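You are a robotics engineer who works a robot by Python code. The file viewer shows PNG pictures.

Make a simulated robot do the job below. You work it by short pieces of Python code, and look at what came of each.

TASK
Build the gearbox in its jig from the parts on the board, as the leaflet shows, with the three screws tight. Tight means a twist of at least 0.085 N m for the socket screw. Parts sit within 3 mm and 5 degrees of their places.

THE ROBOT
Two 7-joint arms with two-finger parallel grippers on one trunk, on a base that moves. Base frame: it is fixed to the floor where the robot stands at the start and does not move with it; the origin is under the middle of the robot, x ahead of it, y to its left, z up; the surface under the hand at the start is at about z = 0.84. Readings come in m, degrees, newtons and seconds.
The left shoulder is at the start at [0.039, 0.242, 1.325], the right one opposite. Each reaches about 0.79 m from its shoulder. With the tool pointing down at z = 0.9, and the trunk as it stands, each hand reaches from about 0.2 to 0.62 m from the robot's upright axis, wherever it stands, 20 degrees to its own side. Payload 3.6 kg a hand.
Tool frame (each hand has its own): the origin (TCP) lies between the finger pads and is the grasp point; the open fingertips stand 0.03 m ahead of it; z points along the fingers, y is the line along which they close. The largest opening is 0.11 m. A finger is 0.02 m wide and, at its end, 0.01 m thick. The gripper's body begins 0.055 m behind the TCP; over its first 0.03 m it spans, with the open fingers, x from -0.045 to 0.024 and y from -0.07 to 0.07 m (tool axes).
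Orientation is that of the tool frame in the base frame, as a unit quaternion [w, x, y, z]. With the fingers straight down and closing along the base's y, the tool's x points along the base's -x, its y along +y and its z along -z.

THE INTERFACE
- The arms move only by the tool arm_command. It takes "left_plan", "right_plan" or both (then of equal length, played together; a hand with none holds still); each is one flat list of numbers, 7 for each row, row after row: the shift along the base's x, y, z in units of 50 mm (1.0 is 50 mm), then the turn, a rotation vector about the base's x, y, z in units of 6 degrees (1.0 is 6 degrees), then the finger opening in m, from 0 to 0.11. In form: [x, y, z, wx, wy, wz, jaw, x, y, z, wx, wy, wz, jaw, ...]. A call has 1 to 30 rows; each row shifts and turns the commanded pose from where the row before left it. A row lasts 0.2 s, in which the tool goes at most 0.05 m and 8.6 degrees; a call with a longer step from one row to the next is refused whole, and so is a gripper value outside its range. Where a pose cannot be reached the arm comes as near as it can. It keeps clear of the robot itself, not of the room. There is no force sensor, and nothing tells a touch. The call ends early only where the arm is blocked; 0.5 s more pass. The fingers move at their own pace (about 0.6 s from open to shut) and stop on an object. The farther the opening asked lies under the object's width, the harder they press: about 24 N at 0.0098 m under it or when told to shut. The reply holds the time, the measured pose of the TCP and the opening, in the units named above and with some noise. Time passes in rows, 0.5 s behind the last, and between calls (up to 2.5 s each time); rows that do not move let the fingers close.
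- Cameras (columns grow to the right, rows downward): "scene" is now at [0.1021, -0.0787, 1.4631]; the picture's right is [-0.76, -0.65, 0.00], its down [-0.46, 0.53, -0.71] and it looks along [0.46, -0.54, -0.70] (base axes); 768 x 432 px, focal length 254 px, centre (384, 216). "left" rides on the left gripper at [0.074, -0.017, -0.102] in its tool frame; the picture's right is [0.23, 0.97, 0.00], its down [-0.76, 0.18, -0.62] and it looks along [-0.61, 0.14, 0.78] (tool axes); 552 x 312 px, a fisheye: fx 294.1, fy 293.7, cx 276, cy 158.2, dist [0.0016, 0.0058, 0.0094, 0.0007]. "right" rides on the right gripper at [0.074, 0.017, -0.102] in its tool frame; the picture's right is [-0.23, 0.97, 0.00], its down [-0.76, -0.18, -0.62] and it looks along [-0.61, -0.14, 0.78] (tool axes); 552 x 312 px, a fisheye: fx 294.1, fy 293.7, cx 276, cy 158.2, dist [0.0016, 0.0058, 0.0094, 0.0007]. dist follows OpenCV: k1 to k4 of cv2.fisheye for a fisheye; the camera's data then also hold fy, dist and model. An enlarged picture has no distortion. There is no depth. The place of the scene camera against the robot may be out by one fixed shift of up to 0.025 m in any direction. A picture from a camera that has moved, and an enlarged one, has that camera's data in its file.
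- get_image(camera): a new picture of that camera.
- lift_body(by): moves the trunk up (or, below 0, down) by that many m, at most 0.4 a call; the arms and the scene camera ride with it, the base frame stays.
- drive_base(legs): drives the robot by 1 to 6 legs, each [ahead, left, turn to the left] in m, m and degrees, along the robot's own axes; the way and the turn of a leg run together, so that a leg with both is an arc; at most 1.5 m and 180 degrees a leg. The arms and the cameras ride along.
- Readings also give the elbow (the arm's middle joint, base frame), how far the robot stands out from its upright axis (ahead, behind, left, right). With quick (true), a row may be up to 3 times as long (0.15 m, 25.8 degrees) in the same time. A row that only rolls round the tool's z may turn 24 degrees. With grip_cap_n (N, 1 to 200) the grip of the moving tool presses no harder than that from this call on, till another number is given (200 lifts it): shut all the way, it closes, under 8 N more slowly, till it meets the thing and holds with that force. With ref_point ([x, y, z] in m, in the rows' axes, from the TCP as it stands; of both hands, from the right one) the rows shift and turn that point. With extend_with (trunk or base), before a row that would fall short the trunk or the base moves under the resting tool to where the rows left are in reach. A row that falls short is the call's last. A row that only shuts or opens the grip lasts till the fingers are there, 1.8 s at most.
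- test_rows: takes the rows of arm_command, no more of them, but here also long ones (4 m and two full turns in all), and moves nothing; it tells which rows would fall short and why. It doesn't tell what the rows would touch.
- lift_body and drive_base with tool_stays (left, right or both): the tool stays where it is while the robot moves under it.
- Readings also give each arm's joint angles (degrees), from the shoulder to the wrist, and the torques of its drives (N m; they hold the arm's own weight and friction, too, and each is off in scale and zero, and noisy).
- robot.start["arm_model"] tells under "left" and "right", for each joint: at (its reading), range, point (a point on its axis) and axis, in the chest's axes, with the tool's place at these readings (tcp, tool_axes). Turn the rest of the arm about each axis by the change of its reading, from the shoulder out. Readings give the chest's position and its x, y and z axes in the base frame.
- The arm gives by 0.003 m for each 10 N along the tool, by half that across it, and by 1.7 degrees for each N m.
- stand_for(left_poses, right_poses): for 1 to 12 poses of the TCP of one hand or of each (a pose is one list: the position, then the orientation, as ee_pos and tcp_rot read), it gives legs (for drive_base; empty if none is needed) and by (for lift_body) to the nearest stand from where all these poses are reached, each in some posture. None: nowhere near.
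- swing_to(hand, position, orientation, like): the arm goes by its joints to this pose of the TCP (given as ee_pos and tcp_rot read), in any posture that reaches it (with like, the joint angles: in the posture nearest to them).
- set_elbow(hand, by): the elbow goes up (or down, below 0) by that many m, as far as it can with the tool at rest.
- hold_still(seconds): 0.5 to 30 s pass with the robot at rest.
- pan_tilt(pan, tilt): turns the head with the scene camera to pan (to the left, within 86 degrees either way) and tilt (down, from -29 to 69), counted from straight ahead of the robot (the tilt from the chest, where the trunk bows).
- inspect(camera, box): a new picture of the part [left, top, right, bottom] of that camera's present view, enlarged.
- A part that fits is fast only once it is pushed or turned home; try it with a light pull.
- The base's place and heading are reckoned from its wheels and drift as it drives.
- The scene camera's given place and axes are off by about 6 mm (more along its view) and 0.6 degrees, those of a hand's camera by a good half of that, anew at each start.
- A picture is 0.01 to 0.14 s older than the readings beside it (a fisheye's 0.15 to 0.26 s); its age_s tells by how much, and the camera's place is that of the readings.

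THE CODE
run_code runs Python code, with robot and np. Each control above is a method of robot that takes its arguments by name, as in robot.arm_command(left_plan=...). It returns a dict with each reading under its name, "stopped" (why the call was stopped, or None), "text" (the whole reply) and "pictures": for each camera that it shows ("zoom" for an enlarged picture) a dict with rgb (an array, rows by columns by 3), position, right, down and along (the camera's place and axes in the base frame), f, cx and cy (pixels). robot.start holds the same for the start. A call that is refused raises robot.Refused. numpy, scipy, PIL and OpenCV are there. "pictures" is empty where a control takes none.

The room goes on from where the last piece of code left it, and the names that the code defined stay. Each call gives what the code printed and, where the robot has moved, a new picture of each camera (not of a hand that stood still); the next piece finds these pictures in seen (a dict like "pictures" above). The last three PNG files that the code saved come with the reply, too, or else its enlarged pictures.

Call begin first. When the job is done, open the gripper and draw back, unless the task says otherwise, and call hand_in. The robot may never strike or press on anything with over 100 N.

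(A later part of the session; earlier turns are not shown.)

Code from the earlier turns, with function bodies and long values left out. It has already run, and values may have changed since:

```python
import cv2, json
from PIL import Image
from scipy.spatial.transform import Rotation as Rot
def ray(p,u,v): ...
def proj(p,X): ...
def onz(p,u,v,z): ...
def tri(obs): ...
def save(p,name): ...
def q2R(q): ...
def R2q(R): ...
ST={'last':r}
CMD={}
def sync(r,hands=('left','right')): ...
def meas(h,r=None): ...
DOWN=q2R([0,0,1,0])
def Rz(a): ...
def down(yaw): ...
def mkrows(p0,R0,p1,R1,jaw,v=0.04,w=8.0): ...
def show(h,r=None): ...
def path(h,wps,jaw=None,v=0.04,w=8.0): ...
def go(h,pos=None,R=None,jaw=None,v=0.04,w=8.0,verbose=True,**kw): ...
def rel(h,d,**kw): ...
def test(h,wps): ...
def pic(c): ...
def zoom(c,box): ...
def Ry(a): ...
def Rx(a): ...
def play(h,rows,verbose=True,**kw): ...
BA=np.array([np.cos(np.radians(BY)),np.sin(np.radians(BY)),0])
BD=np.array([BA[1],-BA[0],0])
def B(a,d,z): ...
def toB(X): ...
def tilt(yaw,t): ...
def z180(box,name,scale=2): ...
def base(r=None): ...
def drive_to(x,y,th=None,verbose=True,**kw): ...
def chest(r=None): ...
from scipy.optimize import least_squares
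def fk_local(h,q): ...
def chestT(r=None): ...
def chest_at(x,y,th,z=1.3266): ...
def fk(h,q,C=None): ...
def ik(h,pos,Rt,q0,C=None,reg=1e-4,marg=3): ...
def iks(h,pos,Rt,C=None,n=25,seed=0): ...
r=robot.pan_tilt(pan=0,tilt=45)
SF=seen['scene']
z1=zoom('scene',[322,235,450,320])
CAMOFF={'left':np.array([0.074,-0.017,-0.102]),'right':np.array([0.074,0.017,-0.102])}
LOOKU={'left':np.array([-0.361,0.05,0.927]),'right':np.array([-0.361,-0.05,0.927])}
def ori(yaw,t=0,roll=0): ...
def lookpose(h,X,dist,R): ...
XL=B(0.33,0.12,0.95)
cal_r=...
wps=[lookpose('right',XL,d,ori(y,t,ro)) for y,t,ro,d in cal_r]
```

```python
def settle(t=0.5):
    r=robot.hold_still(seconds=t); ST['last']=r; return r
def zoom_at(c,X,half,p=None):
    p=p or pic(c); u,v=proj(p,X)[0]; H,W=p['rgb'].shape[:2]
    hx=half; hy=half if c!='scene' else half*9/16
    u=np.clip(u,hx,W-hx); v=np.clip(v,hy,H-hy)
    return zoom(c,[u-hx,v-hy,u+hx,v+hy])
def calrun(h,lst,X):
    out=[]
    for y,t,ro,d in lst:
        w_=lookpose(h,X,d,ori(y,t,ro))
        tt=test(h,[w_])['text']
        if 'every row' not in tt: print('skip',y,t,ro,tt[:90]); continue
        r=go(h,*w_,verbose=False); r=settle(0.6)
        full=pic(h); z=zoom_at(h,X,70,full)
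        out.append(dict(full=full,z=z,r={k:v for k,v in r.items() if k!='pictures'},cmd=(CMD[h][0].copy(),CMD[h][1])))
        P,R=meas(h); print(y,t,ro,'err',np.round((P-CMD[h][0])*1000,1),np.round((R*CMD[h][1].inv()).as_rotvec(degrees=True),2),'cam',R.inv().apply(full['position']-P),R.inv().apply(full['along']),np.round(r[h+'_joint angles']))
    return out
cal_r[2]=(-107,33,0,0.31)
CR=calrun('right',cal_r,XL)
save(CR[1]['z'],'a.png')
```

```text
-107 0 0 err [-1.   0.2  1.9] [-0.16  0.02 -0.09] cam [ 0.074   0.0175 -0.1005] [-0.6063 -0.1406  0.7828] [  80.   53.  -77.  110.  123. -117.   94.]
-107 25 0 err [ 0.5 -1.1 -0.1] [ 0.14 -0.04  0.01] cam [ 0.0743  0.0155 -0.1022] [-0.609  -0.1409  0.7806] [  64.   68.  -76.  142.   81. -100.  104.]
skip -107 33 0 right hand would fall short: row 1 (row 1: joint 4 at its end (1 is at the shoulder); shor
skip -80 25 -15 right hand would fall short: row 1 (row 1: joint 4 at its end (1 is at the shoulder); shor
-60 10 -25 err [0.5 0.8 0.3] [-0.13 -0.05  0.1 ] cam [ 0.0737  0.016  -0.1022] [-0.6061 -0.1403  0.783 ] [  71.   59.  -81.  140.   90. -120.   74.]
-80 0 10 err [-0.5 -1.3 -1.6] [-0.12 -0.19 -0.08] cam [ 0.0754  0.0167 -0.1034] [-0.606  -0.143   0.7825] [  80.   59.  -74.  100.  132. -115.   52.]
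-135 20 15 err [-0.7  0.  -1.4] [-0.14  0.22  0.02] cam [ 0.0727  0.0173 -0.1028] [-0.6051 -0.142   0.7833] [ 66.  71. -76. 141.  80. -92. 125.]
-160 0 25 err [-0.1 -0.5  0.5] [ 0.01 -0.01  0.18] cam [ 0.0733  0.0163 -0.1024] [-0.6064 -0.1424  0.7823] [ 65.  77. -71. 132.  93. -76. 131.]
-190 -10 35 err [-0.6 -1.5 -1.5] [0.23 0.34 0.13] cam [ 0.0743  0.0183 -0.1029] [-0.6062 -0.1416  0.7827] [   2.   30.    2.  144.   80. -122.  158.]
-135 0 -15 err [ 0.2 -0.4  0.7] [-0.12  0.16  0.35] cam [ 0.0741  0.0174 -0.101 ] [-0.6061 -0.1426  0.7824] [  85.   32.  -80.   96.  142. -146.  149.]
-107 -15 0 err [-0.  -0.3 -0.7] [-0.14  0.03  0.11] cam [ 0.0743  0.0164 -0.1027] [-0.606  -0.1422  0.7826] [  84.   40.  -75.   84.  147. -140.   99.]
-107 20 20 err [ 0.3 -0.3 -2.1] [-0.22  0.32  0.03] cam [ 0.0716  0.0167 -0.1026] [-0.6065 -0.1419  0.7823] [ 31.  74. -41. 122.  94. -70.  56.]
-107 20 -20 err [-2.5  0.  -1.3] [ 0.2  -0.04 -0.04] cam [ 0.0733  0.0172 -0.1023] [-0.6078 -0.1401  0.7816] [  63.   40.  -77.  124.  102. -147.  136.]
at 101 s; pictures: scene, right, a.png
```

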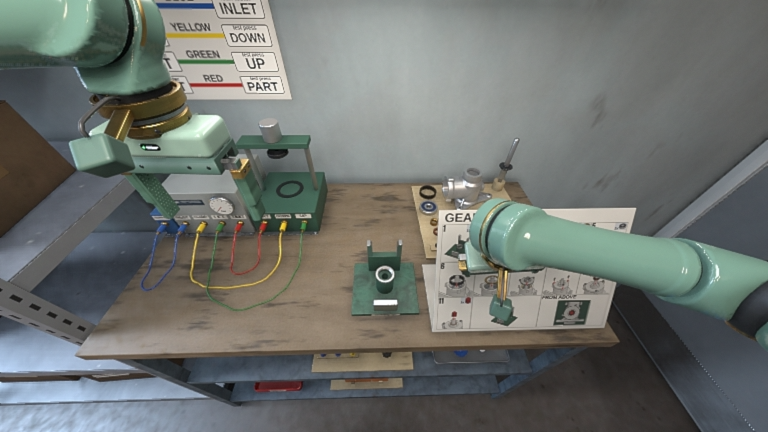

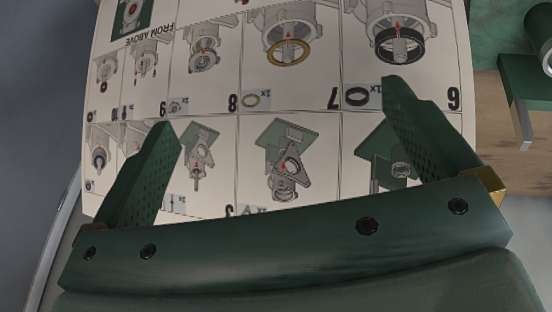

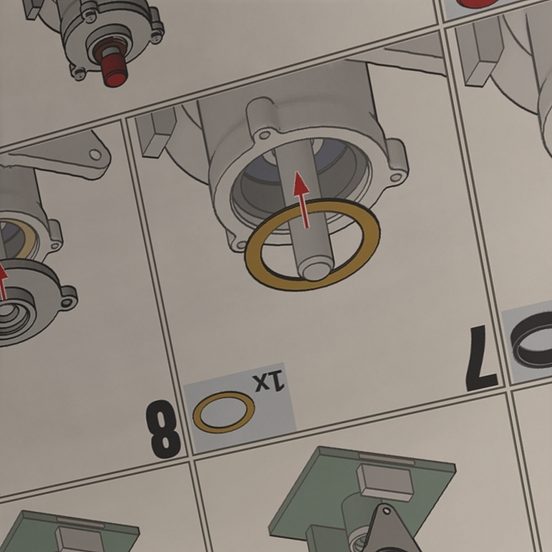

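```python
def camR(p):
    M=np.array([p['right'],p['down'],p['along']]).T; U,_,Vt=np.linalg.svd(M); return U@Vt
NOM={}
for h,sg in (('left',1),('right',-1)):
    pass
# nominal mount from averages vs. commanded pose
def mount_avg(CAL):
    Rs=Rot.from_matrix([c['cmd'][1].as_matrix().T@camR(c['full']) for c in CAL]); ts=np.array([c['cmd'][1].inv().apply(c['full']['position']-c['cmd'][0]) for c in CAL])
    return Rs,ts
Rs,ts=mount_avg(CR)
print(ts*1000); print((Rs*Rs.mean().inv()).as_rotvec(degrees=True))
print([np.round((c['z']['position']-c['full']['position'])*1000,1) for c in CR])
def gray(p): return cv2.cvtColor(np.asarray(p['rgb']).astype(np.uint8),cv2.COLOR_RGB2GRAY)
def rectify(p,O,e1,e2,res,W,H,col=False):
    gx,gy=np.meshgrid(np.arange(W),np.arange(H)); X=O+gx.reshape(-1,1)*res*e1+gy.reshape(-1,1)*res*e2
    uv=proj(p,X).astype(np.float32); mx=uv[:,0].reshape(H,W); my=uv[:,1].reshape(H,W)
    src=np.asarray(p['rgb']).astype(np.uint8) if col else gray(p)
    im=cv2.remap(src,mx,my,cv2.INTER_CUBIC); hh,ww=src.shape[:2]
    return im,((mx>3)&(my>3)&(mx<ww-4)&(my<hh-4))
def leaf_tracks(CAL,ref=1):
    e1=-BA; e2=-(BD*0.185+np.array([0,0,0.23])); e2/=np.linalg.norm(e2); res=0.00025;W=H=900
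    O=XL-e1*res*W/2-e2*res*H/2
    ims=[rectify(c['z'],O,e1,e2,res,W,H) for c in CAL]
    sift=cv2.SIFT_create(4000); kd=[sift.detectAndCompute(im,cv2.erode(m.astype(np.uint8),np.ones((15,15),np.uint8))) for im,m in ims]
    pts=cv2.goodFeaturesToTrack(ims[ref][0],120,0.05,25,mask=cv2.erode(ims[ref][1].astype(np.uint8),np.ones((35,35),np.uint8)))[:,0]
    obs=[]
    def nz(im):
        f=im.astype(np.float32); f=f/(cv2.GaussianBlur(f,(0,0),20)+5); return np.clip(cv2.GaussianBlur(f,(0,0),1.0)*150,0,255).astype(np.uint8)
    for i,c in enumerate(CAL):
        m=cv2.BFMatcher().knnMatch(kd[ref][1],kd[i][1],k=2); g=[a for a,b in m if a.distance<0.75*b.distance]
        A=np.float32([kd[ref][0][a.queryIdx].pt for a in g]);Bq=np.float32([kd[i][0][a.trainIdx].pt for a in g])
        Hm,inl=cv2.findHomography(A,Bq,cv2.RANSAC,2.0)
        wi=cv2.warpPerspective(ims[i][0],Hm,(W,H),flags=cv2.INTER_CUBIC|cv2.WARP_INVERSE_MAP); wm=cv2.warpPerspective(cv2.erode(ims[i][1].astype(np.uint8),np.ones((35,35),np.uint8)),Hm,(W,H),flags=cv2.INTER_NEAREST|cv2.WARP_INVERSE_MAP)
        q,st,er=cv2.calcOpticalFlowPyrLK(nz(ims[ref][0]),nz(wi),pts,None,winSize=(27,27),maxLevel=0)
        ok=(st[:,0]==1)&(np.linalg.norm(q-pts,axis=1)<1.5)&(wm[pts[:,1].astype(int),pts[:,0].astype(int)]>0)
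        qq=cv2.perspectiveTransform(q[None],Hm)[0]; uv=proj(c['z'],O+qq[:,:1]*res*e1+qq[:,1:]*res*e2)
        obs.append((np.where(ok)[0],uv[ok])); print(i,int(inl.sum()),int(ok.sum()),end=' | ')
    X0=O+pts[:,:1]*res*e1+pts[:,1:]*res*e2
    return X0,obs
X0r,obsr=leaf_tracks(CR)
```

```text
[[  74.1599   16.5806 -102.202 ]
 [  73.2276   16.3164 -101.8726]
 [  74.3843   16.6263 -102.632 ]
 [  74.422    15.5153 -101.7783]
 [  73.1842   16.3551 -101.2086]
 [  72.9944   16.7185 -102.7893]
 [  74.1826   18.797  -100.4324]
 [  74.5973   17.3397 -101.4019]
 [  74.1239   16.3854 -101.8551]
 [  72.6591   16.4828 -100.1603]
 [  72.7518   15.4181 -100.3259]]
[[-0.0852 -0.0204  0.1236]
 [-0.0044  0.0905 -0.0083]
 [-0.0249  0.0006 -0.0638]
 [-0.1348 -0.0249  0.2124]
 [ 0.0089 -0.031   0.0517]
 [-0.0417  0.1901  0.0376]
 [ 0.0976 -0.1294 -0.1251]
 [ 0.0473 -0.1517 -0.1537]
 [ 0.032   0.0034 -0.0118]
 [ 0.2079 -0.144  -0.111 ]
 [-0.1027  0.2169  0.0485]]
[array([0., 0., 0.]), array([0., 0., 0.]), array([0., 0., 0.]), array([0., 0., 0.]), array([0., 0., 0.]), array([0., 0., 0.]), array([0., 0., 0.]), array([0., 0., 0.]), array([0., 0., 0.]), array([0., 0., 0.]), array([0., 0., 0.])]
0 311 71 | 1 651 73 | 2 254 55 | 3 244 72 | 4 273 61 | 5 273 62 | 6 311 69 | 7 143 70 | 8 152 72 | 9 229 47 | 10 219 52 |
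at 101 s; pictures: none, as the robot has not moved
```

```python
def corr(p,dx):
    # dx: 3 shift (camera axes, m) + 3 rotvec (camera axes, rad), about the FULL camera's axes
    return p
def bundle(CAL,X0,obs,src='cam',perpose=None):
    n=len(CAL)
    Rn=Rs_nom; tn=ts_nom
    def base_pose(c):
        if src=='cam': return np.array(c['full']['position']),camR(c['full'])
        if src=='cmd': return c['cmd'][0]+c['cmd'][1].apply(tn),c['cmd'][1].as_matrix()@Rn
        if src=='read':
            P,R=meas(HH,c['r']); return P+R.apply(tn),R.as_matrix()@Rn
    BP=[base_pose(c) for c in CAL]
    # observed directions in the full camera's axes
    D=[]
    for c,(idx,uv) in zip(CAL,obs):
        z=c['z']; d=np.c_[(uv[:,0]-z['cx'])/z['f'],(uv[:,1]-z['cy'])/z['f'],np.ones(len(uv))]; d/=np.linalg.norm(d,axis=1)[:,None]
        D.append(d@camR(z).T@camR(c['full']))
    def f(x,ret=False):
        dt=x[:3]*1e-3; dR=Rot.from_rotvec(x[3:6]*1e-3).as_matrix(); X=X0+x[6:6+X0.size].reshape(-1,3)*1e-3
        pp=x[6+X0.size:].reshape(-1,6); out=[]
        for i in range(n):
            o,R=BP[i]; 
            o=o+R@dt; R=R@dR
            if perpose: o=o+pp[i,:3]*1e-3; R=Rot.from_rotvec(pp[i,3:]*1e-3).as_matrix()@R
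            v=(X[obs[i][0]]-o)@R; v/=np.linalg.norm(v,axis=1)[:,None]
            out.append(((v-D[i])[:,:2]*1000).ravel())
        if ret: return out,X
        out=np.concatenate(out)/0.2
        if perpose: out=np.r_[out,(pp[:,:3]/perpose[0]).ravel(),(pp[:,3:]/perpose[1]).ravel()]
        return np.r_[out,x[6:6+X0.size]*1e-3]
    x0=np.zeros(6+X0.size+(6*n if perpose else 0))
    s=least_squares(f,x0,max_nfev=12)
    out,X=f(s.x,True)
    print(src,'dt mm',s.x[:3],'dr mrad',s.x[3:6],'rms mrad',np.round([np.sqrt(np.mean(o**2)) for o in out],2))
    if perpose:
        print(np.round(s.x[6+X0.size:].reshape(-1,6),2))
        cov=np.linalg.inv(s.jac.T@s.jac); print('sd',np.sqrt(np.diag(cov)[:6]))
    return s.x,X
HH='right'
Rs_nom=Rs.mean().as_matrix(); ts_nom=CAMOFF['right']
for src in ('cam','cmd','read'): bundle(CR,X0r,obsr,src)
xr,Xr=bundle(CR,X0r,obsr,'cam',perpose=(0.5,1.0))
```

```text
cam dt mm [-0.4726  0.9499 -7.6558] dr mrad [-9.7781  7.032  -4.4035] rms mrad [2.33 1.65 2.71 0.96 1.38 0.79 1.35 0.87 1.97 1.48 1.25]
cmd dt mm [-1.3316 -1.3707  2.7055] dr mrad [-4.3009  8.8929  5.9638] rms mrad [2.01 1.66 3.02 1.25 2.48 1.31 1.85 1.17 1.31 0.84 1.28]
read dt mm [  2.8317   8.6242 -13.488 ] dr mrad [ 13.1749 -10.0042   9.0659] rms mrad [3.36 1.51 3.32 1.16 1.79 2.24 1.59 1.28 1.33 1.31 2.95]
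cam dt mm [ 0.8623  2.1537 -3.0867] dr mrad [-0.6943  2.8847 -5.2011] rms mrad [0.03 0.08 0.03 0.04 0.03 0.03 0.04 0.04 0.02 0.04 0.09]
[[-0.28  0.5  -0.02  1.1   0.68 -0.72]
 [ 0.3   0.21 -0.13 -0.12 -1.31  0.26]
 [-0.36 -1.16 -0.13 -1.46 -0.63 -1.01]
 [ 0.12 -0.47  0.44  0.23 -0.43  1.41]
 [-0.57 -0.29 -0.45  0.01  0.95  0.16]
 [ 0.38 -0.17  0.25  0.43  0.67  0.32]
 [-0.52  0.34 -0.17 -0.49 -0.36 -0.02]
 [-0.32 -0.16  0.53 -0.23 -0.07  0.45]
 [ 0.7   0.08  0.12 -0.48 -0.91 -1.19]
 [ 0.39  1.21  0.18  0.1  -0.58 -0.12]
 [ 0.15 -0.08 -0.62  1.14  1.56  0.49]]
sd [0.2825 0.6676 2.1089 0.5637 0.6518 1.0337]
at 101 s; pictures: none, as the robot has not moved
```

```python
def jaw(h,wd,n=2,**kw):
    r=play(h,[[0,0,0,0,0,0,wd]]*n,verbose=False,**kw); return r
def T2W(h,X,r=None):
    P,R=meas(h,r); return P+R.apply(X)
r=go('right',*lookpose('right',B(0.3,0.1,0.93),0.3,ori(-107,10,0)))
FR=[]
for wd in (0.08,0.05,0.02,0.0):
    jaw('right',wd); r=settle(); full=pic('right'); g=r['right_grip_width']
    zs=[zoom_at('right',T2W('right',[0,s*g/2,0.012]),46,full) for s in (-1,1)]
    FR.append((g,full,zs)); print(g)
def arr(p): return np.asarray(p['rgb']).astype(np.uint8)
def tile(ps,name,cols=None):
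    a=[x if isinstance(x,np.ndarray) else arr(x) for x in ps]; cols=cols or len(a)
    H=max(x.shape[0] for x in a);W=max(x.shape[1] for x in a); rows=-(-len(a)//cols)
    out=np.zeros((H*rows,W*cols,3),np.uint8)
    for i,x in enumerate(a): out[i//cols*H:i//cols*H+x.shape[0],i%cols*W:i%cols*W+x.shape[1]]=x
    Image.fromarray(out).save(name)
def bright(p,g=0.55): return (255*(arr(p)/255.)**g).astype(np.uint8)
tile([bright(FR[0][2][0]),bright(FR[0][2][1]),bright(FR[2][2][0]),bright(FR[3][2][0])],'a.png',2)
```

```text
right t=102.6 pos=[ 0.6148 -0.1876  1.0983] err_mm=[-1.3 -0.4 -0.2] rot_err=[-0.   -0.    0.19] grip=0.11 q=[49.5, 62.6, -50.1, 127.8, 106.4, -117.5, 95.0] stop=None
0.0804
0.0499
0.0198
0.0
at 108 s; pictures: scene, right, a.png
```

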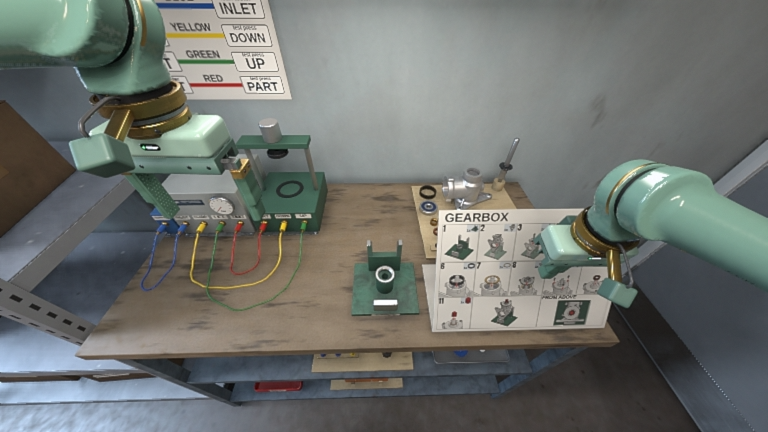

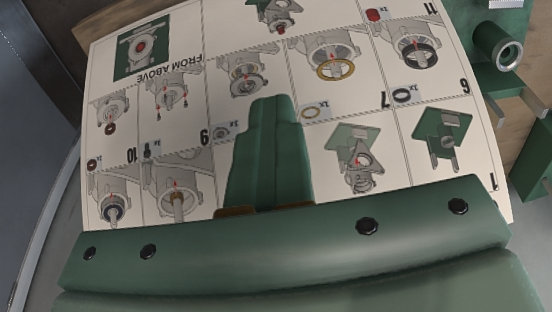

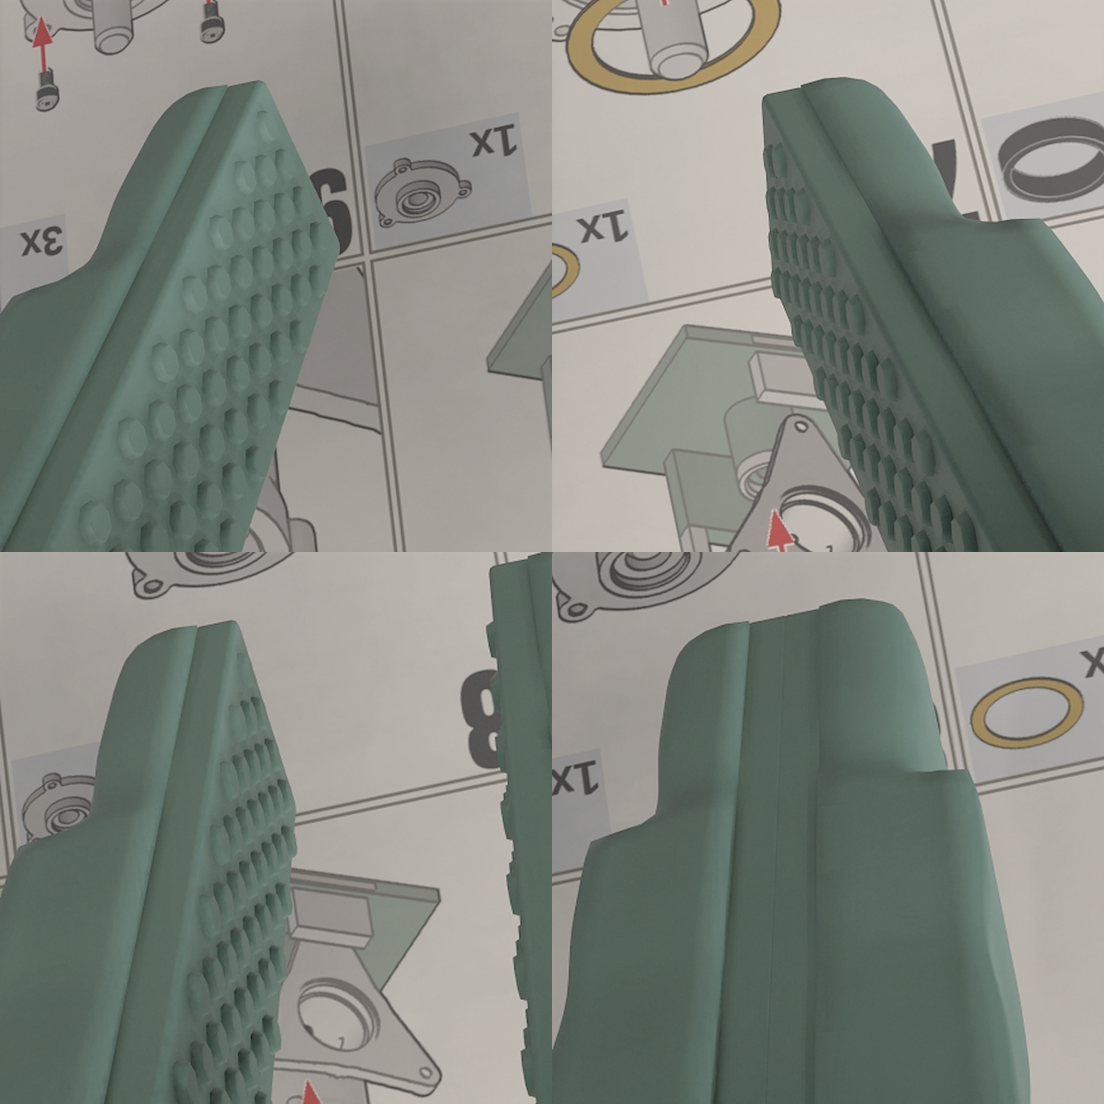

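```python
def dir_full(z,full,uv):
    uv=np.atleast_2d(np.array(uv,float)); d=np.c_[(uv[:,0]-z['cx'])/z['f'],(uv[:,1]-z['cy'])/z['f'],np.ones(len(uv))]; d/=np.linalg.norm(d,axis=1)[:,None]
    return d@camR(z).T@camR(full)
RN={}; TN={}
def nomR(h):
    s=1 if h=='left' else -1
    al=np.array([-0.6062,0.1416*s,0.7826]); al/=np.linalg.norm(al); rt=np.array([0.2275*s,0.9738,0]); rt-=al*(rt@al); rt/=np.linalg.norm(rt)
    return np.array([rt,np.cross(al,rt),al]).T
for h in ('left','right'): RN[h]=nomR(h); TN[h]=np.array([0.0738,0.0169*(1 if h=='right' else -1),-0.1022])
fo_r=[(0,0,(260,81),1,-1),(0,0,(338,240),-1,-1),(0,1,(211,98),1,1),(0,1,(223,295),-1,1),(2,0,(236,69),1,-1),(2,0,(491,14),1,1),(3,0,(233,62),1,0)]
def fingerfit(h,FR,fo):
    def f(x):
        o=TN[h]+RN[h]@(x[:3]*1e-3); R=RN[h]@Rot.from_rotvec(x[3:6]*1e-3).as_matrix(); out=[]
        for i,j,uv,sx,sy in fo:
            g,full,zs=FR[i]; d=dir_full(zs[j],full,uv)[0]; X=np.array([sx*x[6]*1e-3,sy*(g/2+x[7]*1e-3),0.03]); v=(X-o)@R; v/=np.linalg.norm(v); out+=list((v-d)[:2]*1000)
        return np.r_[out,(x[3:6]-DR0)/0.8,x[7]/0.5]
    s=least_squares(f,np.r_[np.zeros(6),10,0]); print(s.x,np.round(s.fun,1)); return s.x
DR0=xr[3:6]; fingerfit('right',FR,fo_r)
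# small steps
jaw('right',0.11); r=settle(1.0)
steps=[(0,0,0),(0.2,0,0),(0.2,0,0),(0.2,0,0),(-0.2,0,0),(-0.2,0,0),(0,0.3,0),(0,0.3,0),(0,-0.3,0),(0,0,0.3),(0,0,0.3),(0,0,-0.3),(0,0,-5),(0,0,5),(2,0,0),(-2,0,0)]
SS=[]
for s_ in steps:
    rel('right',np.array(s_)*1e-3,verbose=False); r=settle(0.5); full=pic('right'); z=zoom_at('right',XL,70,full)
    SS.append(dict(full=full,z=z,r={k:v for k,v in r.items() if k!='pictures'},cmd=(CMD['right'][0].copy(),CMD['right'][1])))
X0s,obss=leaf_tracks(CR[:2]+SS)
def pnp(c,X,ob):
    idx,uv=ob; D=dir_full(c['z'],c['full'],uv); o0=np.array(c['full']['position']); R0=camR(c['full'])
    def f(x):
        v=(X[idx]-o0-x[:3]*1e-3)@(Rot.from_rotvec(x[3:]*1e-3).as_matrix()@R0); v/=np.linalg.norm(v,axis=1)[:,None]; return ((v-D)[:,:2]*1000).ravel()
    s=least_squares(f,np.zeros(6),loss='soft_l1',f_scale=0.1); return o0+s.x[:3]*1e-3,Rot.from_rotvec(s.x[3:]*1e-3).as_matrix()@R0
print()
ref=None
for c,ob in zip(SS,obss[2:]):
    o,R=pnp(c,Xr,ob); tcp=o-R@RN['right'].T@TN['right']; tc=c['full']['position']-camR(c['full'])@RN['right'].T@TN['right']
    cur=np.array([c['cmd'][0],tcp,tc,c['r']['right_ee_pos']]); ref=cur if ref is None else ref
    print(np.round((cur-ref).ravel()*1000,2))
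```

```text
[ 0.8405 -0.4613  1.6711 -0.927   3.1636 -7.0471  9.9198  1.0188] [ 0.6 -0.7  0.9  5.9  0.1 -1.  -0.4 -5.5 -0.2 -0.6 -0.8  0.8  0.3  1.3 -0.3  0.3 -2.3  2. ]
0 311 71 | 1 651 73 | 2 302 67 | 3 298 67 | 4 303 67 | 5 304 67 | 6 304 67 | 7 297 67 | 8 297 67 | 9 307 67 | 10 310 67 | 11 316 67 | 12 311 67 | 13 287 67 | 14 299 67 | 15 299 67 | 16 313 67 | 17 298 67 | 
[0. 0. 0. 0. 0. 0. 0. 0. 0. 0. 0. 0.]
[ 0.2   0.    0.   -0.09 -0.39 -0.44 -0.18 -0.4  -0.51 -0.1  -0.4  -0.5 ]
[ 0.4   0.    0.    0.1   0.33 -0.59  0.49  0.87 -1.08  0.2   1.1  -0.6 ]
[ 0.6   0.    0.    0.11  0.31 -0.57  0.5   0.86 -1.08  0.2   1.   -0.6 ]
[ 0.4   0.    0.    0.96 -0.49 -1.1   1.22  0.51 -0.97  1.6  -0.4   0.3 ]
[ 0.2   0.    0.    0.87 -0.43 -1.11  1.2   0.62 -1.07  1.5  -0.3   0.2 ]
[ 0.2   0.3   0.    0.9  -0.45 -1.12  1.21  0.52 -1.08  1.5  -0.3   0.2 ]
[ 0.2   0.6   0.   -0.02  0.48 -0.52  0.49  2.27 -0.36  1.2  -0.2  -0.9 ]
[ 0.2   0.3   0.    0.11  0.44 -0.51  0.51  2.15 -0.35  1.3  -0.3  -0.9 ]
[ 0.2   0.3   0.3   0.08  0.46 -0.51  0.5   2.15 -0.36  1.3  -0.3  -0.9 ]
[ 0.2   0.3   0.6   0.06  0.46 -0.51  0.5   2.16 -0.35  1.3  -0.3  -0.9 ]
[ 0.2   0.3   0.3   1.2   0.69 -1.05  0.69  0.66 -0.06  0.9   0.5  -0.1 ]
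[ 0.2   0.3  -4.7   0.41  1.3  -5.83  0.12  3.43 -5.75 -0.5   2.5  -5.5 ]
[ 0.2   0.3   0.3   0.09  0.8  -0.7   0.78  1.92 -1.02  0.7   1.2   0.1 ]
[ 2.2   0.3   0.3   2.31  0.11 -0.8   2.53  0.17 -0.54  2.7  -0.4  -0.5 ]
[ 0.2   0.3   0.3   0.09  0.43 -0.21 -0.04  2.42 -0.4   1.    0.7   1.1 ]
at 125 s; pictures: scene, right, 228_zoom.png, 232_zoom.png, 236_zoom.png
```

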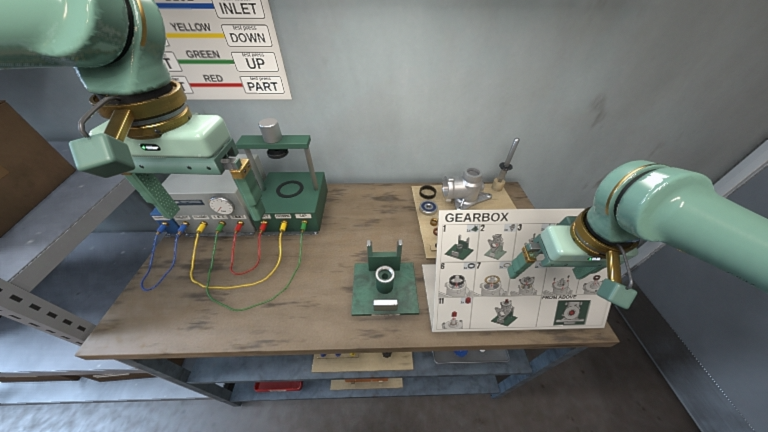

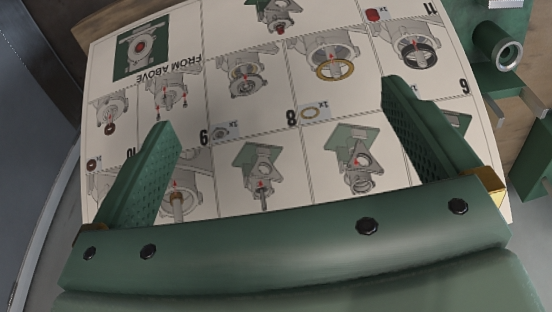

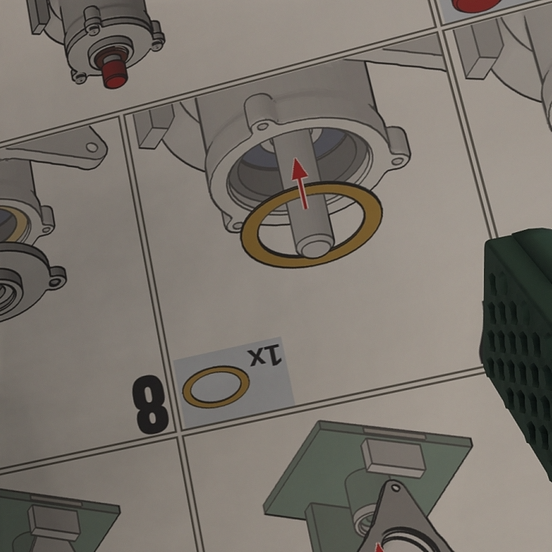

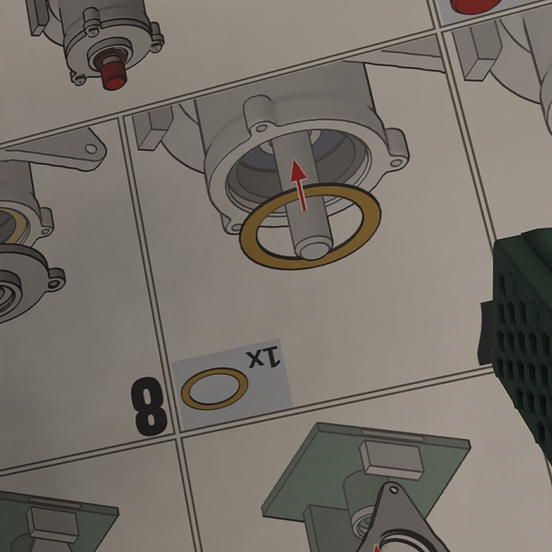

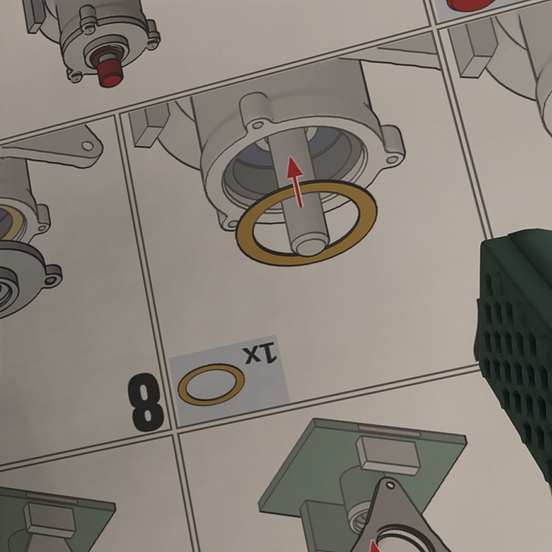

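```python
fo_r=[(0,0,(260,81),1,-1),(0,0,(338,240),-1,-1),(0,1,(211,98),1,1),(2,0,(236,69),1,-1),(2,0,(491,14),1,1),(3,0,(233,62),1,0)]
fingerfit('right',FR,fo_r)
def grab(h,X,half=70):
    full=pic(h); z=zoom_at(h,X,half,full); r=ST['last']
    return dict(full=full,z=z,r={k:v for k,v in r.items() if k!='pictures'},cmd=(CMD[h][0].copy(),CMD[h][1]))
def report(SS,h,CAL,X):
    import io,contextlib
    with contextlib.redirect_stdout(io.StringIO()): _,ob_=leaf_tracks(CAL[:2]+SS)
    ref=None
    for c,ob in zip(SS,ob_[2:]):
        o,R=pnp(c,X,ob); tcp=o-R@RN[h].T@TN[h]; tc=c['full']['position']-camR(c['full'])@RN[h].T@TN[h]
        cur=np.array([c['cmd'][0],tcp,tc,c['r'][h+'_ee_pos']]); ref=cur if ref is None else ref
        d=(cur-ref)*1000
        print('cmd',np.round(d[0],2),'true-cmd',np.round(d[1]-d[0],2),'cam-true',np.round(d[2]-d[1],2),'read-true',np.round(d[3]-d[1],2),c['r'][h+'_joint angles'],c['r']['chest position'][2])
SS=[]
for i in range(5):
    settle(1.0); SS.append(grab('right',XL))
for i in range(3):
    rel('right',[0,0,0],verbose=False); settle(0.5); SS.append(grab('right',XL))
for i in range(5):
    rel('right',[0,0,0.01],verbose=False); rel('right',[0,0,-0.01],v=0.003,verbose=False); settle(0.5); SS.append(grab('right',XL))
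for i in range(6):
    rel('right',[0,0,-0.002],verbose=False); settle(0.5); SS.append(grab('right',XL))
report(SS,'right',CR,Xr)
save(seen['right'],'a.png')
```

```text
[ 0.9282  0.0507  1.9426 -0.7435  2.9084 -5.344   9.3257  1.0249] [ 1.  -0.3 -1.   0.4  0.1 -1.5  0.  -0.5 -0.6  0.7  0.5  1.3 -0.1  0.  -0.2  2. ]
cmd [0. 0. 0.] true-cmd [0. 0. 0.] cam-true [0. 0. 0.] read-true [0. 0. 0.] [49.7, 62.7, -50.5, 128.0, 106.2, -117.3, 95.2] 1.3366
cmd [0. 0. 0.] true-cmd [-0.01  0.01  0.01] cam-true [-0.1  -0.01 -0.01] read-true [ 0.01 -0.01 -0.01] [49.7, 62.7, -50.5, 128.0, 106.2, -117.3, 95.2] 1.3366
cmd [0. 0. 0.] true-cmd [-0.01  0.01  0.01] cam-true [-0.1  -0.01 -0.  ] read-true [ 0.01 -0.01 -0.01] [49.7, 62.7, -50.5, 128.0, 106.2, -117.3, 95.2] 1.3366
cmd [0. 0. 0.] true-cmd [-0.01  0.01 -0.  ] cam-true [-0.1 -0.   0. ] read-true [ 0.01 -0.01  0.  ] [49.7, 62.7, -50.5, 128.0, 106.2, -117.3, 95.2] 1.3366
cmd [0. 0. 0.] true-cmd [-0.01  0.   -0.  ] cam-true [-0.1 -0.   0. ] read-true [ 0.01 -0.    0.  ] [49.7, 62.7, -50.5, 128.0, 106.2, -117.3, 95.2] 1.3366
cmd [0. 0. 0.] true-cmd [-0.    0.01  0.01] cam-true [-0.11 -0.01 -0.01] read-true [ 0.   -0.01 -0.01] [49.7, 62.7, -50.5, 128.0, 106.2, -117.3, 95.2] 1.3366
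cmd [0. 0. 0.] true-cmd [0.   0.02 0.  ] cam-true [-0.11 -0.02 -0.  ] read-true [-0.   -0.02 -0.  ] [49.7, 62.7, -50.5, 128.0, 106.2, -117.3, 95.2] 1.3366
cmd [0. 0. 0.] true-cmd [-0.01  0.    0.01] cam-true [-0.1   0.   -0.01] read-true [ 0.01 -0.   -0.01] [49.7, 62.7, -50.5, 128.0, 106.2, -117.3, 95.2] 1.3366
cmd [0. 0. 0.] true-cmd [ 0.06 -0.36  0.07] cam-true [-0.07  0.06  0.04] read-true [-0.66 -0.04  0.23] [49.9, 62.7, -50.7, 128.0, 106.2, -117.2, 95.2] 1.3366
cmd [0. 0. 0.] true-cmd [ 0.24  0.13 -0.56] cam-true [ 0.53 -0.96 -0.3 ] read-true [-1.44  0.07 -1.34] [49.9, 62.8, -51.0, 128.0, 106.0, -116.9, 95.1] 1.3366
cmd [0. 0. 0.] true-cmd [ 0.03  0.62 -0.21] cam-true [ 0.53 -0.95 -0.25] read-true [-1.13 -0.22 -1.39] [50.1, 63.0, -51.1, 128.1, 106.0, -116.8, 95.1] 1.3366
cmd [0. 0. 0.] true-cmd [-0.1   0.23 -1.05] cam-true [ 0.46 -0.95 -0.32] read-true [-0.5   0.17 -0.65] [49.3, 62.6, -50.0, 128.1, 106.3, -117.6, 95.3] 1.335
cmd [0. 0. 0.] true-cmd [ 0.03  0.02 -0.16] cam-true [ 0.47 -1.66  0.1 ] read-true [-0.73  0.28  0.36] [49.7, 62.7, -50.3, 128.1, 106.5, -117.6, 95.4] 1.335
cmd [ 0.  0. -2.] true-cmd [-0.15  0.25  0.12] cam-true [ 0.03 -1.    0.44] read-true [ 0.05 -1.05  0.28] [49.4, 62.7, -50.3, 128.1, 106.1, -117.3, 95.2] 1.335
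cmd [ 0.  0. -4.] true-cmd [-0.29 -0.17 -0.38] cam-true [ 0.41 -1.17  0.81] read-true [-0.51 -0.23 -1.12] [49.0, 62.6, -50.3, 127.9, 105.5, -117.0, 94.8] 1.335
cmd [ 0.  0. -6.] true-cmd [-0.15  0.13 -0.03] cam-true [-0.39 -1.21  1.03] read-true [-0.05 -0.83  0.23] [48.7, 62.6, -50.3, 127.9, 105.1, -116.7, 94.7] 1.335
cmd [ 0.  0. -8.] true-cmd [-0.09 -0.09 -0.25] cam-true [ 1.41 -0.05  0.13] read-true [-0.51  0.39 -0.75] [48.3, 62.5, -50.3, 127.8, 104.6, -116.4, 94.4] 1.335
cmd [  0.   0. -10.] true-cmd [-0.18  0.17 -0.39] cam-true [ 0.59 -0.27  1.28] read-true [-0.92 -0.27 -0.71] [48.0, 62.5, -50.3, 127.7, 104.1, -116.1, 94.2] 1.335
cmd [  0.   0. -12.] true-cmd [-0.1   0.61 -0.42] cam-true [ 0.49 -1.1   0.66] read-true [-1.   -0.31 -0.88] [47.6, 62.5, -50.3, 127.7, 103.6, -115.7, 94.0] 1.335
at 150 s; pictures: scene, right, a.png
```

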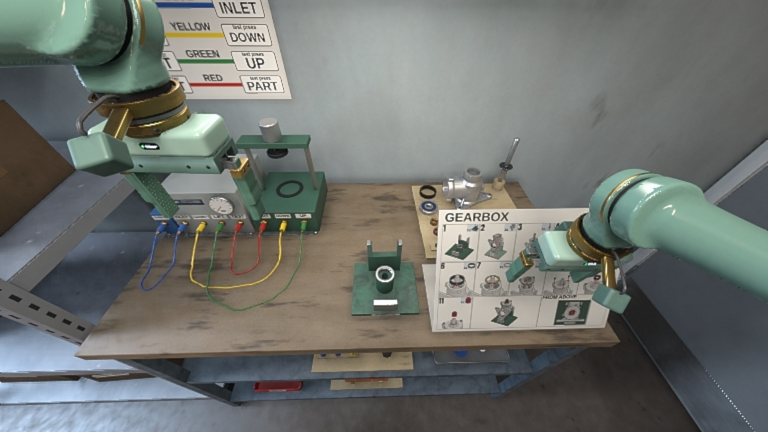

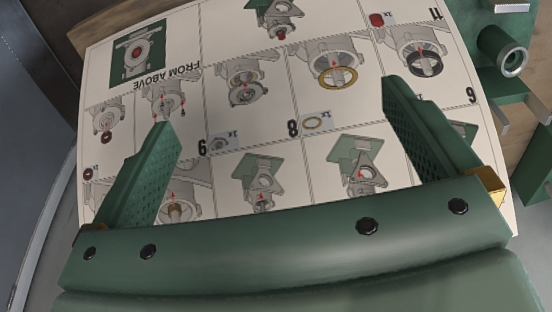

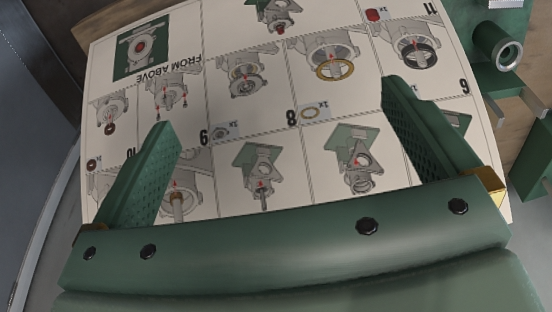

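```python
r=go('right',B(0.15,0.0,1.22),down(-107))
XLr=XL.copy(); XL=B(0.40,0.12,0.95)
cal_l=[(-107,0,0,0.31),(-107,20,0,0.30),(-135,25,10,0.3),(-160,15,25,0.3),(-185,0,35,0.3),(-200,-5,40,0.3),(-150,30,25,0.3),(-135,0,0,0.33),(-107,-12,0,0.33),(-80,5,-15,0.3),(-60,0,-30,0.3),(-107,15,-25,0.29),(-107,15,15,0.29),(-120,10,-10,0.26)]
r=go('left',B(0.6,0.03,1.22),down(-107))
CL=calrun('left',cal_l,XL)
r=go('left',*lookpose('left',B(0.38,0.1,0.93),0.3,ori(-120,10,-10)))
FL=[]
for wd in (0.11,0.08,0.05,0.02):
    jaw('left',wd); r=settle(); full=pic('left'); g=r['left_grip_width']
    zs=[zoom_at('left',T2W('left',[0,s*g/2,0.012]),46,full) for s in (-1,1)]
    FL.append((g,full,zs)); print(g)
jaw('left',0.11)
tile([bright(FL[0][2][0]),bright(FL[0][2][1]),bright(FL[3][2][0]),bright(FL[3][2][1])],'a.png',2)
```

```text
right t=151.7 pos=[ 0.4844 -0.11    1.2198] err_mm=[-0.1  0.6 -0.2] rot_err=[-0.23 -0.46  0.01] grip=0.1103 q=[63.3, 84.0, -44.0, 115.2, 144.9, -134.6, 80.7] stop=None
left t=153.5 pos=[ 0.9076 -0.2745  1.2214] err_mm=[ 1.2 -4.4  1.4] rot_err=[ 0.07 -0.09  0.33] grip=0.1098 q=[118.5, 15.3, -104.6, 104.4, 140.6, -92.8, 111.4] stop=None
skip -107 0 0 left hand would fall short: row 1 (row 1: joint 2 at its end (1 is at the shoulder); short
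-107 20 0 err [-0.8  1.  -0.8] [ 0.24 -0.03  0.15] cam [ 0.0734 -0.0156 -0.1028] [-0.6088  0.1414  0.7806] [ 104.  -24. -110.   78.  111.  -86.  128.]
-135 25 10 err [-1.9  0.8  1.3] [ 0.14 -0.04 -0.1 ] cam [ 0.0733 -0.0171 -0.1032] [-0.6042  0.1438  0.7837] [ 103.  -19. -109.   91.   99.  -89.  116.]
-160 15 25 err [-1.5  1.1  2.2] [-0.02 -0.09  0.27] cam [ 0.0748 -0.0163 -0.0999] [-0.6068  0.1402  0.7824] [ 100.  -24. -108.   84.  104. -100.   92.]
-185 0 35 err [-0.7  1.   1.4] [-0.06  0.01  0.07] cam [ 0.0745 -0.0163 -0.1027] [-0.6069  0.1406  0.7822] [  82.  -23.  -96.   82.   96. -131.   73.]
-200 -5 40 err [1.4 0.8 1. ] [ 0.18 -0.18  0.28] cam [ 0.074  -0.0155 -0.1017] [-0.606   0.1417  0.7828] [  80.  -19. -100.   92.   87. -128.   62.]
-150 30 25 err [-0.2  1.   1.5] [-0.12 -0.26  0.09] cam [ 0.0735 -0.0161 -0.1017] [-0.6059  0.1422  0.7827] [  75.  -19. -100.   93.   84. -129.  122.]
-135 0 0 err [-0.5 -0.   3.4] [ 0.04 -0.11 -0.08] cam [ 0.0736 -0.016  -0.1009] [-0.606   0.1423  0.7826] [  83.  -22.  -72.   55.  116. -128.   90.]
skip -107 -12 0 left hand would fall short: row 1 (row 1: joint 2 at its end (1 is at the shoulder); short
-80 5 -15 err [-0.3 -0.8  0.8] [ 0.13  0.04 -0.27] cam [ 0.0741 -0.0172 -0.1033] [-0.61    0.1429  0.7795] [  77.  -10.  -80.   82.   96. -108.  148.]
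-60 0 -30 err [ 0.1 -2.   1.7] [ 0.15 -0.18 -0.15] cam [ 0.0725 -0.017  -0.1025] [-0.6078  0.1384  0.782 ] [  56.   -5.  -70.  101.   72. -116.  171.]
-107 15 -25 err [ 0.3 -0.7  1.6] [ 0.18 -0.02 -0.06] cam [ 0.074  -0.0174 -0.1027] [-0.6052  0.1424  0.7832] [  59.    6.  -70.  102.   78. -101.  112.]
skip -107 15 15 left hand would fall short: row 1 (row 1: joint 2 at its end (1 is at the shoulder); short
-120 10 -10 err [ 1.2 -1.   1.9] [-0.07 -0.26  0.17] cam [ 0.0739 -0.0158 -0.1022] [-0.6067  0.14    0.7826] [  68.   -9.  -73.   76.   91. -108.   98.]
left t=178.4 pos=[ 0.7375 -0.2351  1.0955] err_mm=[ 1.5 -1.4  0. ] rot_err=[0.01 0.05 0.05] grip=0.1098 q=[69.4, -9.1, -75.3, 83.1, 94.1, -111.9, 107.8] stop=None
0.1098
0.08
0.0498
0.02
at 185 s; pictures: scene, right, left, a.png
```

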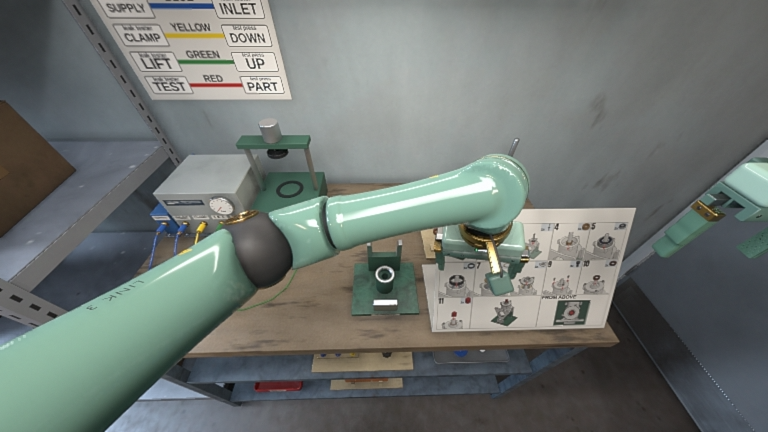

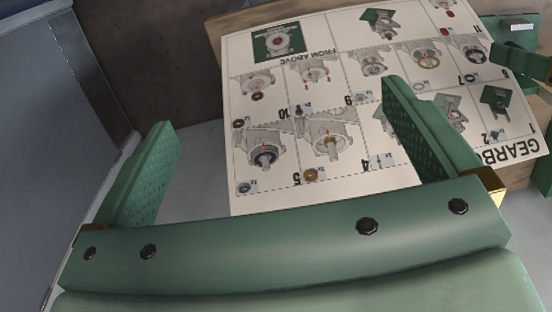

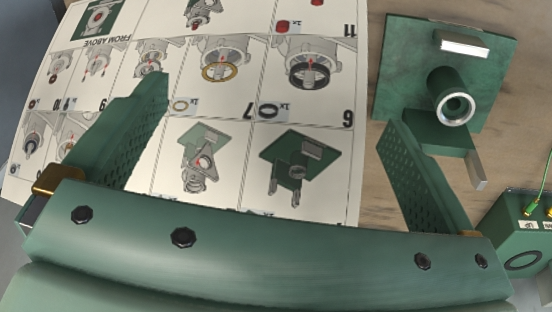

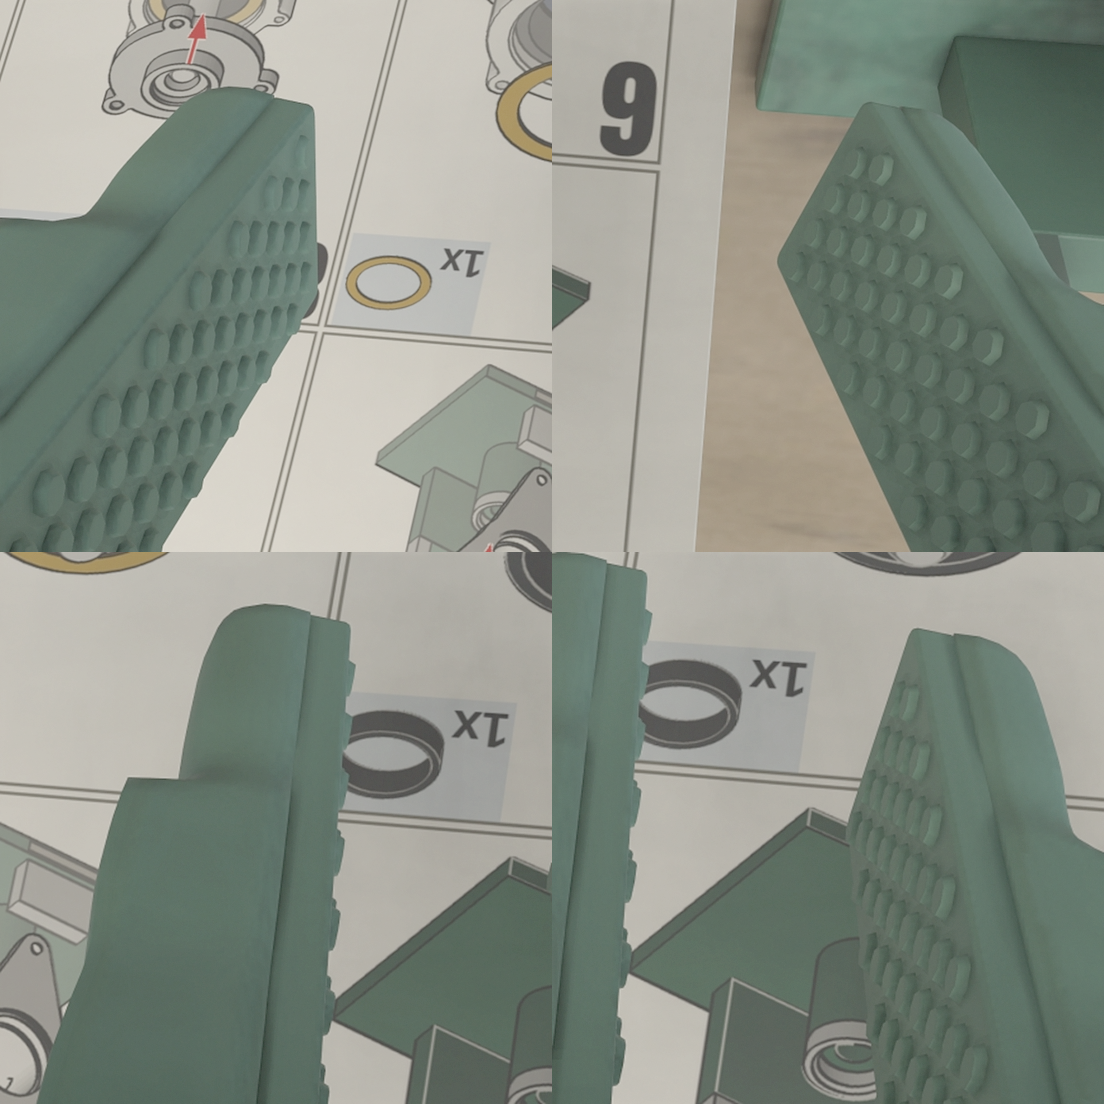

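```python
fo_l=[(0,0,(314,105),1,-1),(0,0,(317,290),-1,-1),(0,1,(312,103),1,1),(0,1,(225,261),-1,1),(3,0,(350,73),1,-1),(3,1,(362,77),1,1),(3,1,(297,268),-1,1)]
fo_r=[(0,0,(260,81),1,-1),(0,0,(338,240),-1,-1),(0,1,(211,96),1,1),(2,0,(236,69),1,-1),(2,0,(491,14),1,1)]
X0l,obsl=leaf_tracks(CL,ref=0); print()
def joint(h,CAL,X0,obs,F,fo):
    n=len(CAL); D=[dir_full(c['z'],c['full'],ob[1]) for c,ob in zip(CAL,obs)]
    TP=[]
    for c in CAL:
        R=camR(c['full'])@RN[h].T; TP.append((c['full']['position']-R@TN[h],R))
    FD=[dir_full(F[i][2][j],F[i][1],uv)[0] for i,j,uv,sx,sy in fo]
    def f(x,ret=False):
        tm=TN[h]+RN[h]@(x[:3]*1e-3); Rm=RN[h]@Rot.from_rotvec(x[3:6]*1e-3).as_matrix()
        pp=x[14:14+6*n].reshape(-1,6); X=X0+x[14+6*n:].reshape(-1,3)*1e-3; out=[]; pr=[]
        for i,c in enumerate(CAL):
            P=TP[i][0]+pp[i,:3]*1e-3; R=Rot.from_rotvec(pp[i,3:]*1e-3).as_matrix()@TP[i][1]
            v=(X[obs[i][0]]-P-R@tm)@(R@Rm); v/=np.linalg.norm(v,axis=1)[:,None]; out.append(((v-D[i])[:,:2]*1000/0.15).ravel())
            pr+=[pp[i,:3]/0.6,pp[i,3:]/1.0,((P-c['cmd'][0])*1000-x[8:11])/0.7,((Rot.from_matrix(R)*c['cmd'][1].inv()).as_rotvec()*1000-x[11:14])/2.0,(P-np.array(c['r'][h+'_ee_pos']))*1000/0.8]
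        fr=[]
        for (i,j,uv,sx,sy),d in zip(fo,FD):
            Xf=np.array([sx*x[6]*1e-3,sy*(F[i][0]/2+x[7]*1e-3),0.03]); v=(Xf-tm)@Rm; v/=np.linalg.norm(v); fr+=list((v-d)[:2]*1000/1.2)
        if ret: return tm,Rm,fr,X
        return np.r_[np.concatenate(out),np.concatenate(pr),fr,(x[7]-0.8)/0.5,x[14+6*n:]*1e-3]
    x0=np.zeros(14+6*n+X0.size); x0[6]=9.5
    s=least_squares(f,x0,max_nfev=10); tm,Rm,fr,X=f(s.x,True)
    cov=np.linalg.inv(s.jac.T@s.jac)
    print(h,s.x[:14],'\n sd',np.sqrt(np.diag(cov)[:8]),'\n finger res',np.round(fr,1),'mount',tm)
    return tm,Rm,X
MT={};MR={}
MT['right'],MR['right'],Xr2=joint('right',CR,X0r,obsr,FR,fo_r)
MT['left'],MR['left'],Xl2=joint('left',CL,X0l,obsl,FL,fo_l)
for X in (Xr2,Xl2):
    c=np.median(X,0); n=np.linalg.svd(X-X.mean(0))[2][2]; n*=np.sign(n[2]); print(n,X.mean(0)@n, np.std((X-X.mean(0))@n), (XL-X.mean(0))@n)
```

```text
0 914 83 | 1 357 66 | 2 315 64 | 3 337 70 | 4 319 73 | 5 314 63 | 6 326 81 | 7 322 63 | 8 304 61 | 9 340 71 | 10 298 63 | 
right [ 0.9049  0.0584  1.5784 -1.4664  3.2441 -5.1117  9.2938  1.1036 -0.5544 -0.4636 -0.3298 -1.082   1.4003  1.2079] 
 sd [0.1136 0.1726 0.6664 0.491  0.5684 0.8842 0.1226 0.1468] 
 finger res [ 0.9 -0.3 -1.  -0.2 -0.1 -0.3 -0.4 -0.4 -0.3  0.4] mount [ 0.0726  0.0175 -0.101 ]
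left [-2.9816 -1.0157  9.9989 -5.4526  1.4935  4.8099  9.439   0.7979  0.0128 -0.2842  1.5708  0.2953 -2.1814  0.4247] 
 sd [0.1028 0.1204 0.4193 0.4803 0.613  1.0932 0.0829 0.1196] 
 finger res [-0.4  0.1 -0.4 -0.4  0.5 -0.1  0.2 -1.2  0.1 -0.4 -0.9 -0.3 -0.3  0.8] mount [ 0.0678 -0.0186 -0.0937]
[0.2271 0.8359 0.4997] 0.4171479574065545 1.3802608523750423e-05 -0.0351427128098513
[0.2196 0.8459 0.486 ] 0.3951598662591826 0.0028439405192045965 -0.034347327913918084
at 185 s; pictures: none, as the robot has not moved
```

```python
def toolpose_cam(h,full):
    R=camR(full)@RN[h].T; return full['position']-R@TN[h],R
def fixp(p,h,full,P,R):
    q=dict(p); Rrel=camR(full).T@camR(p); M=R@MR[h]@Rrel
    q['position']=P+R@MT[h]; q['right'],q['down'],q['along']=M[:,0],M[:,1],M[:,2]; q['P']=P.copy(); q['R']=R.copy(); q['h']=h; q['grip']=ST['last'][h+'_grip_width']
    return q
def bestpose(h,full,mode):
    if mode=='cmd': return CMD[h][0].copy(),CMD[h][1].as_matrix()
    Pc,Rc=toolpose_cam(h,full); Pr,Rr_=meas(h)
    if mode=='meas': return 0.6*Pc+0.4*Pr,Rot.concatenate([Rot.from_matrix(Rc),Rr_]).mean([0.7,0.3]).as_matrix()
    return 0.35*Pc+0.25*Pr+0.4*CMD[h][0],Rot.concatenate([Rot.from_matrix(Rc),Rr_,CMD[h][1]]).mean([0.55,0.2,0.25]).as_matrix()
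def view(h,X=None,half=46,mode='avg',wait=True):
    if wait: settle(0.5)
    full=pic(h); P,R=bestpose(h,full,mode); f=fixp(full,h,full,P,R)
    if X is None: return f
    Xs=np.atleast_2d(np.array(X,float)); out=[]
    for x in Xs:
        z=fixp(zoom_at(h,x,half,f),h,full,P,R); z['full']=f; out.append(z)
    return out[0] if np.ndim(X)==1 else out
def circ(c,r,n=(0,0,1),N=120,a0=0,a1=360):
    n=np.array(n,float); n/=np.linalg.norm(n); e1=np.array([1.,0,0]) if abs(n[0])<0.9 else np.array([0,1.,0]); e1=e1-n*(e1@n); e1/=np.linalg.norm(e1); e2=np.cross(n,e1)
    t=np.radians(np.linspace(a0,a1,N,endpoint=False)); return np.array(c)+r*(np.outer(np.cos(t),e1)+np.outer(np.sin(t),e2))
def draw(p,curves=(),pts=(),g=0.7,scale=1,grid=False):
    im=np.ascontiguousarray(bright(p,g))
    if scale!=1: im=cv2.resize(im,None,fx=scale,fy=scale,interpolation=cv2.INTER_CUBIC)
    cols=[(255,0,0),(0,255,0),(0,160,255),(255,255,0),(255,0,255),(0,255,255)]
    for i,cu in enumerate(curves):
        for u,v in (proj(p,cu)+0.5)*scale-0.5:
            if 0<=u<im.shape[1]-1 and 0<=v<im.shape[0]-1: im[int(round(v)),int(round(u))]=cols[i%6]; im[int(round(v)),min(int(round(u))+1,im.shape[1]-1)]=cols[i%6]
    for i,X in enumerate(pts):
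        u,v=(proj(p,X)[0]+0.5)*scale-0.5
        if abs(u)<1e4 and abs(v)<1e4: cv2.drawMarker(im,(int(round(u)),int(round(v))),cols[i%6],cv2.MARKER_CROSS,12,1)
    return im
def seg(a,b,N=60): return np.linspace(np.array(a,float),np.array(b,float),N)
CAMOFF={h:MT[h] for h in MT}
JS=np.array([0.860,-0.362,0.915])
VJ=[]
for y,t,ro,d in [(-107,-10,0,0.27),(-107,15,0,0.25),(-170,15,0,0.25),(-200,0,20,0.25)]:
    w_=lookpose('left',JS,d,ori(y,t,ro)); tt=test('left',[w_])['text']; print(toB(w_[0]),tt[:80])
    if 'every' in tt: go('left',*w_,verbose=False); VJ.append(view('left',JS,75))
tile([draw(v,pts=[JS]) for v in VJ],'a.png',2)
```

```text
[0.5874 0.1292 1.0754] every row is in reach
[0.5885 0.0734 1.0433] every row is in reach
[0.6367 0.1105 1.0433] every row is in reach
[0.6073 0.0908 1.0476] every row is in reach
at 193 s; pictures: scene, left, a.png
```

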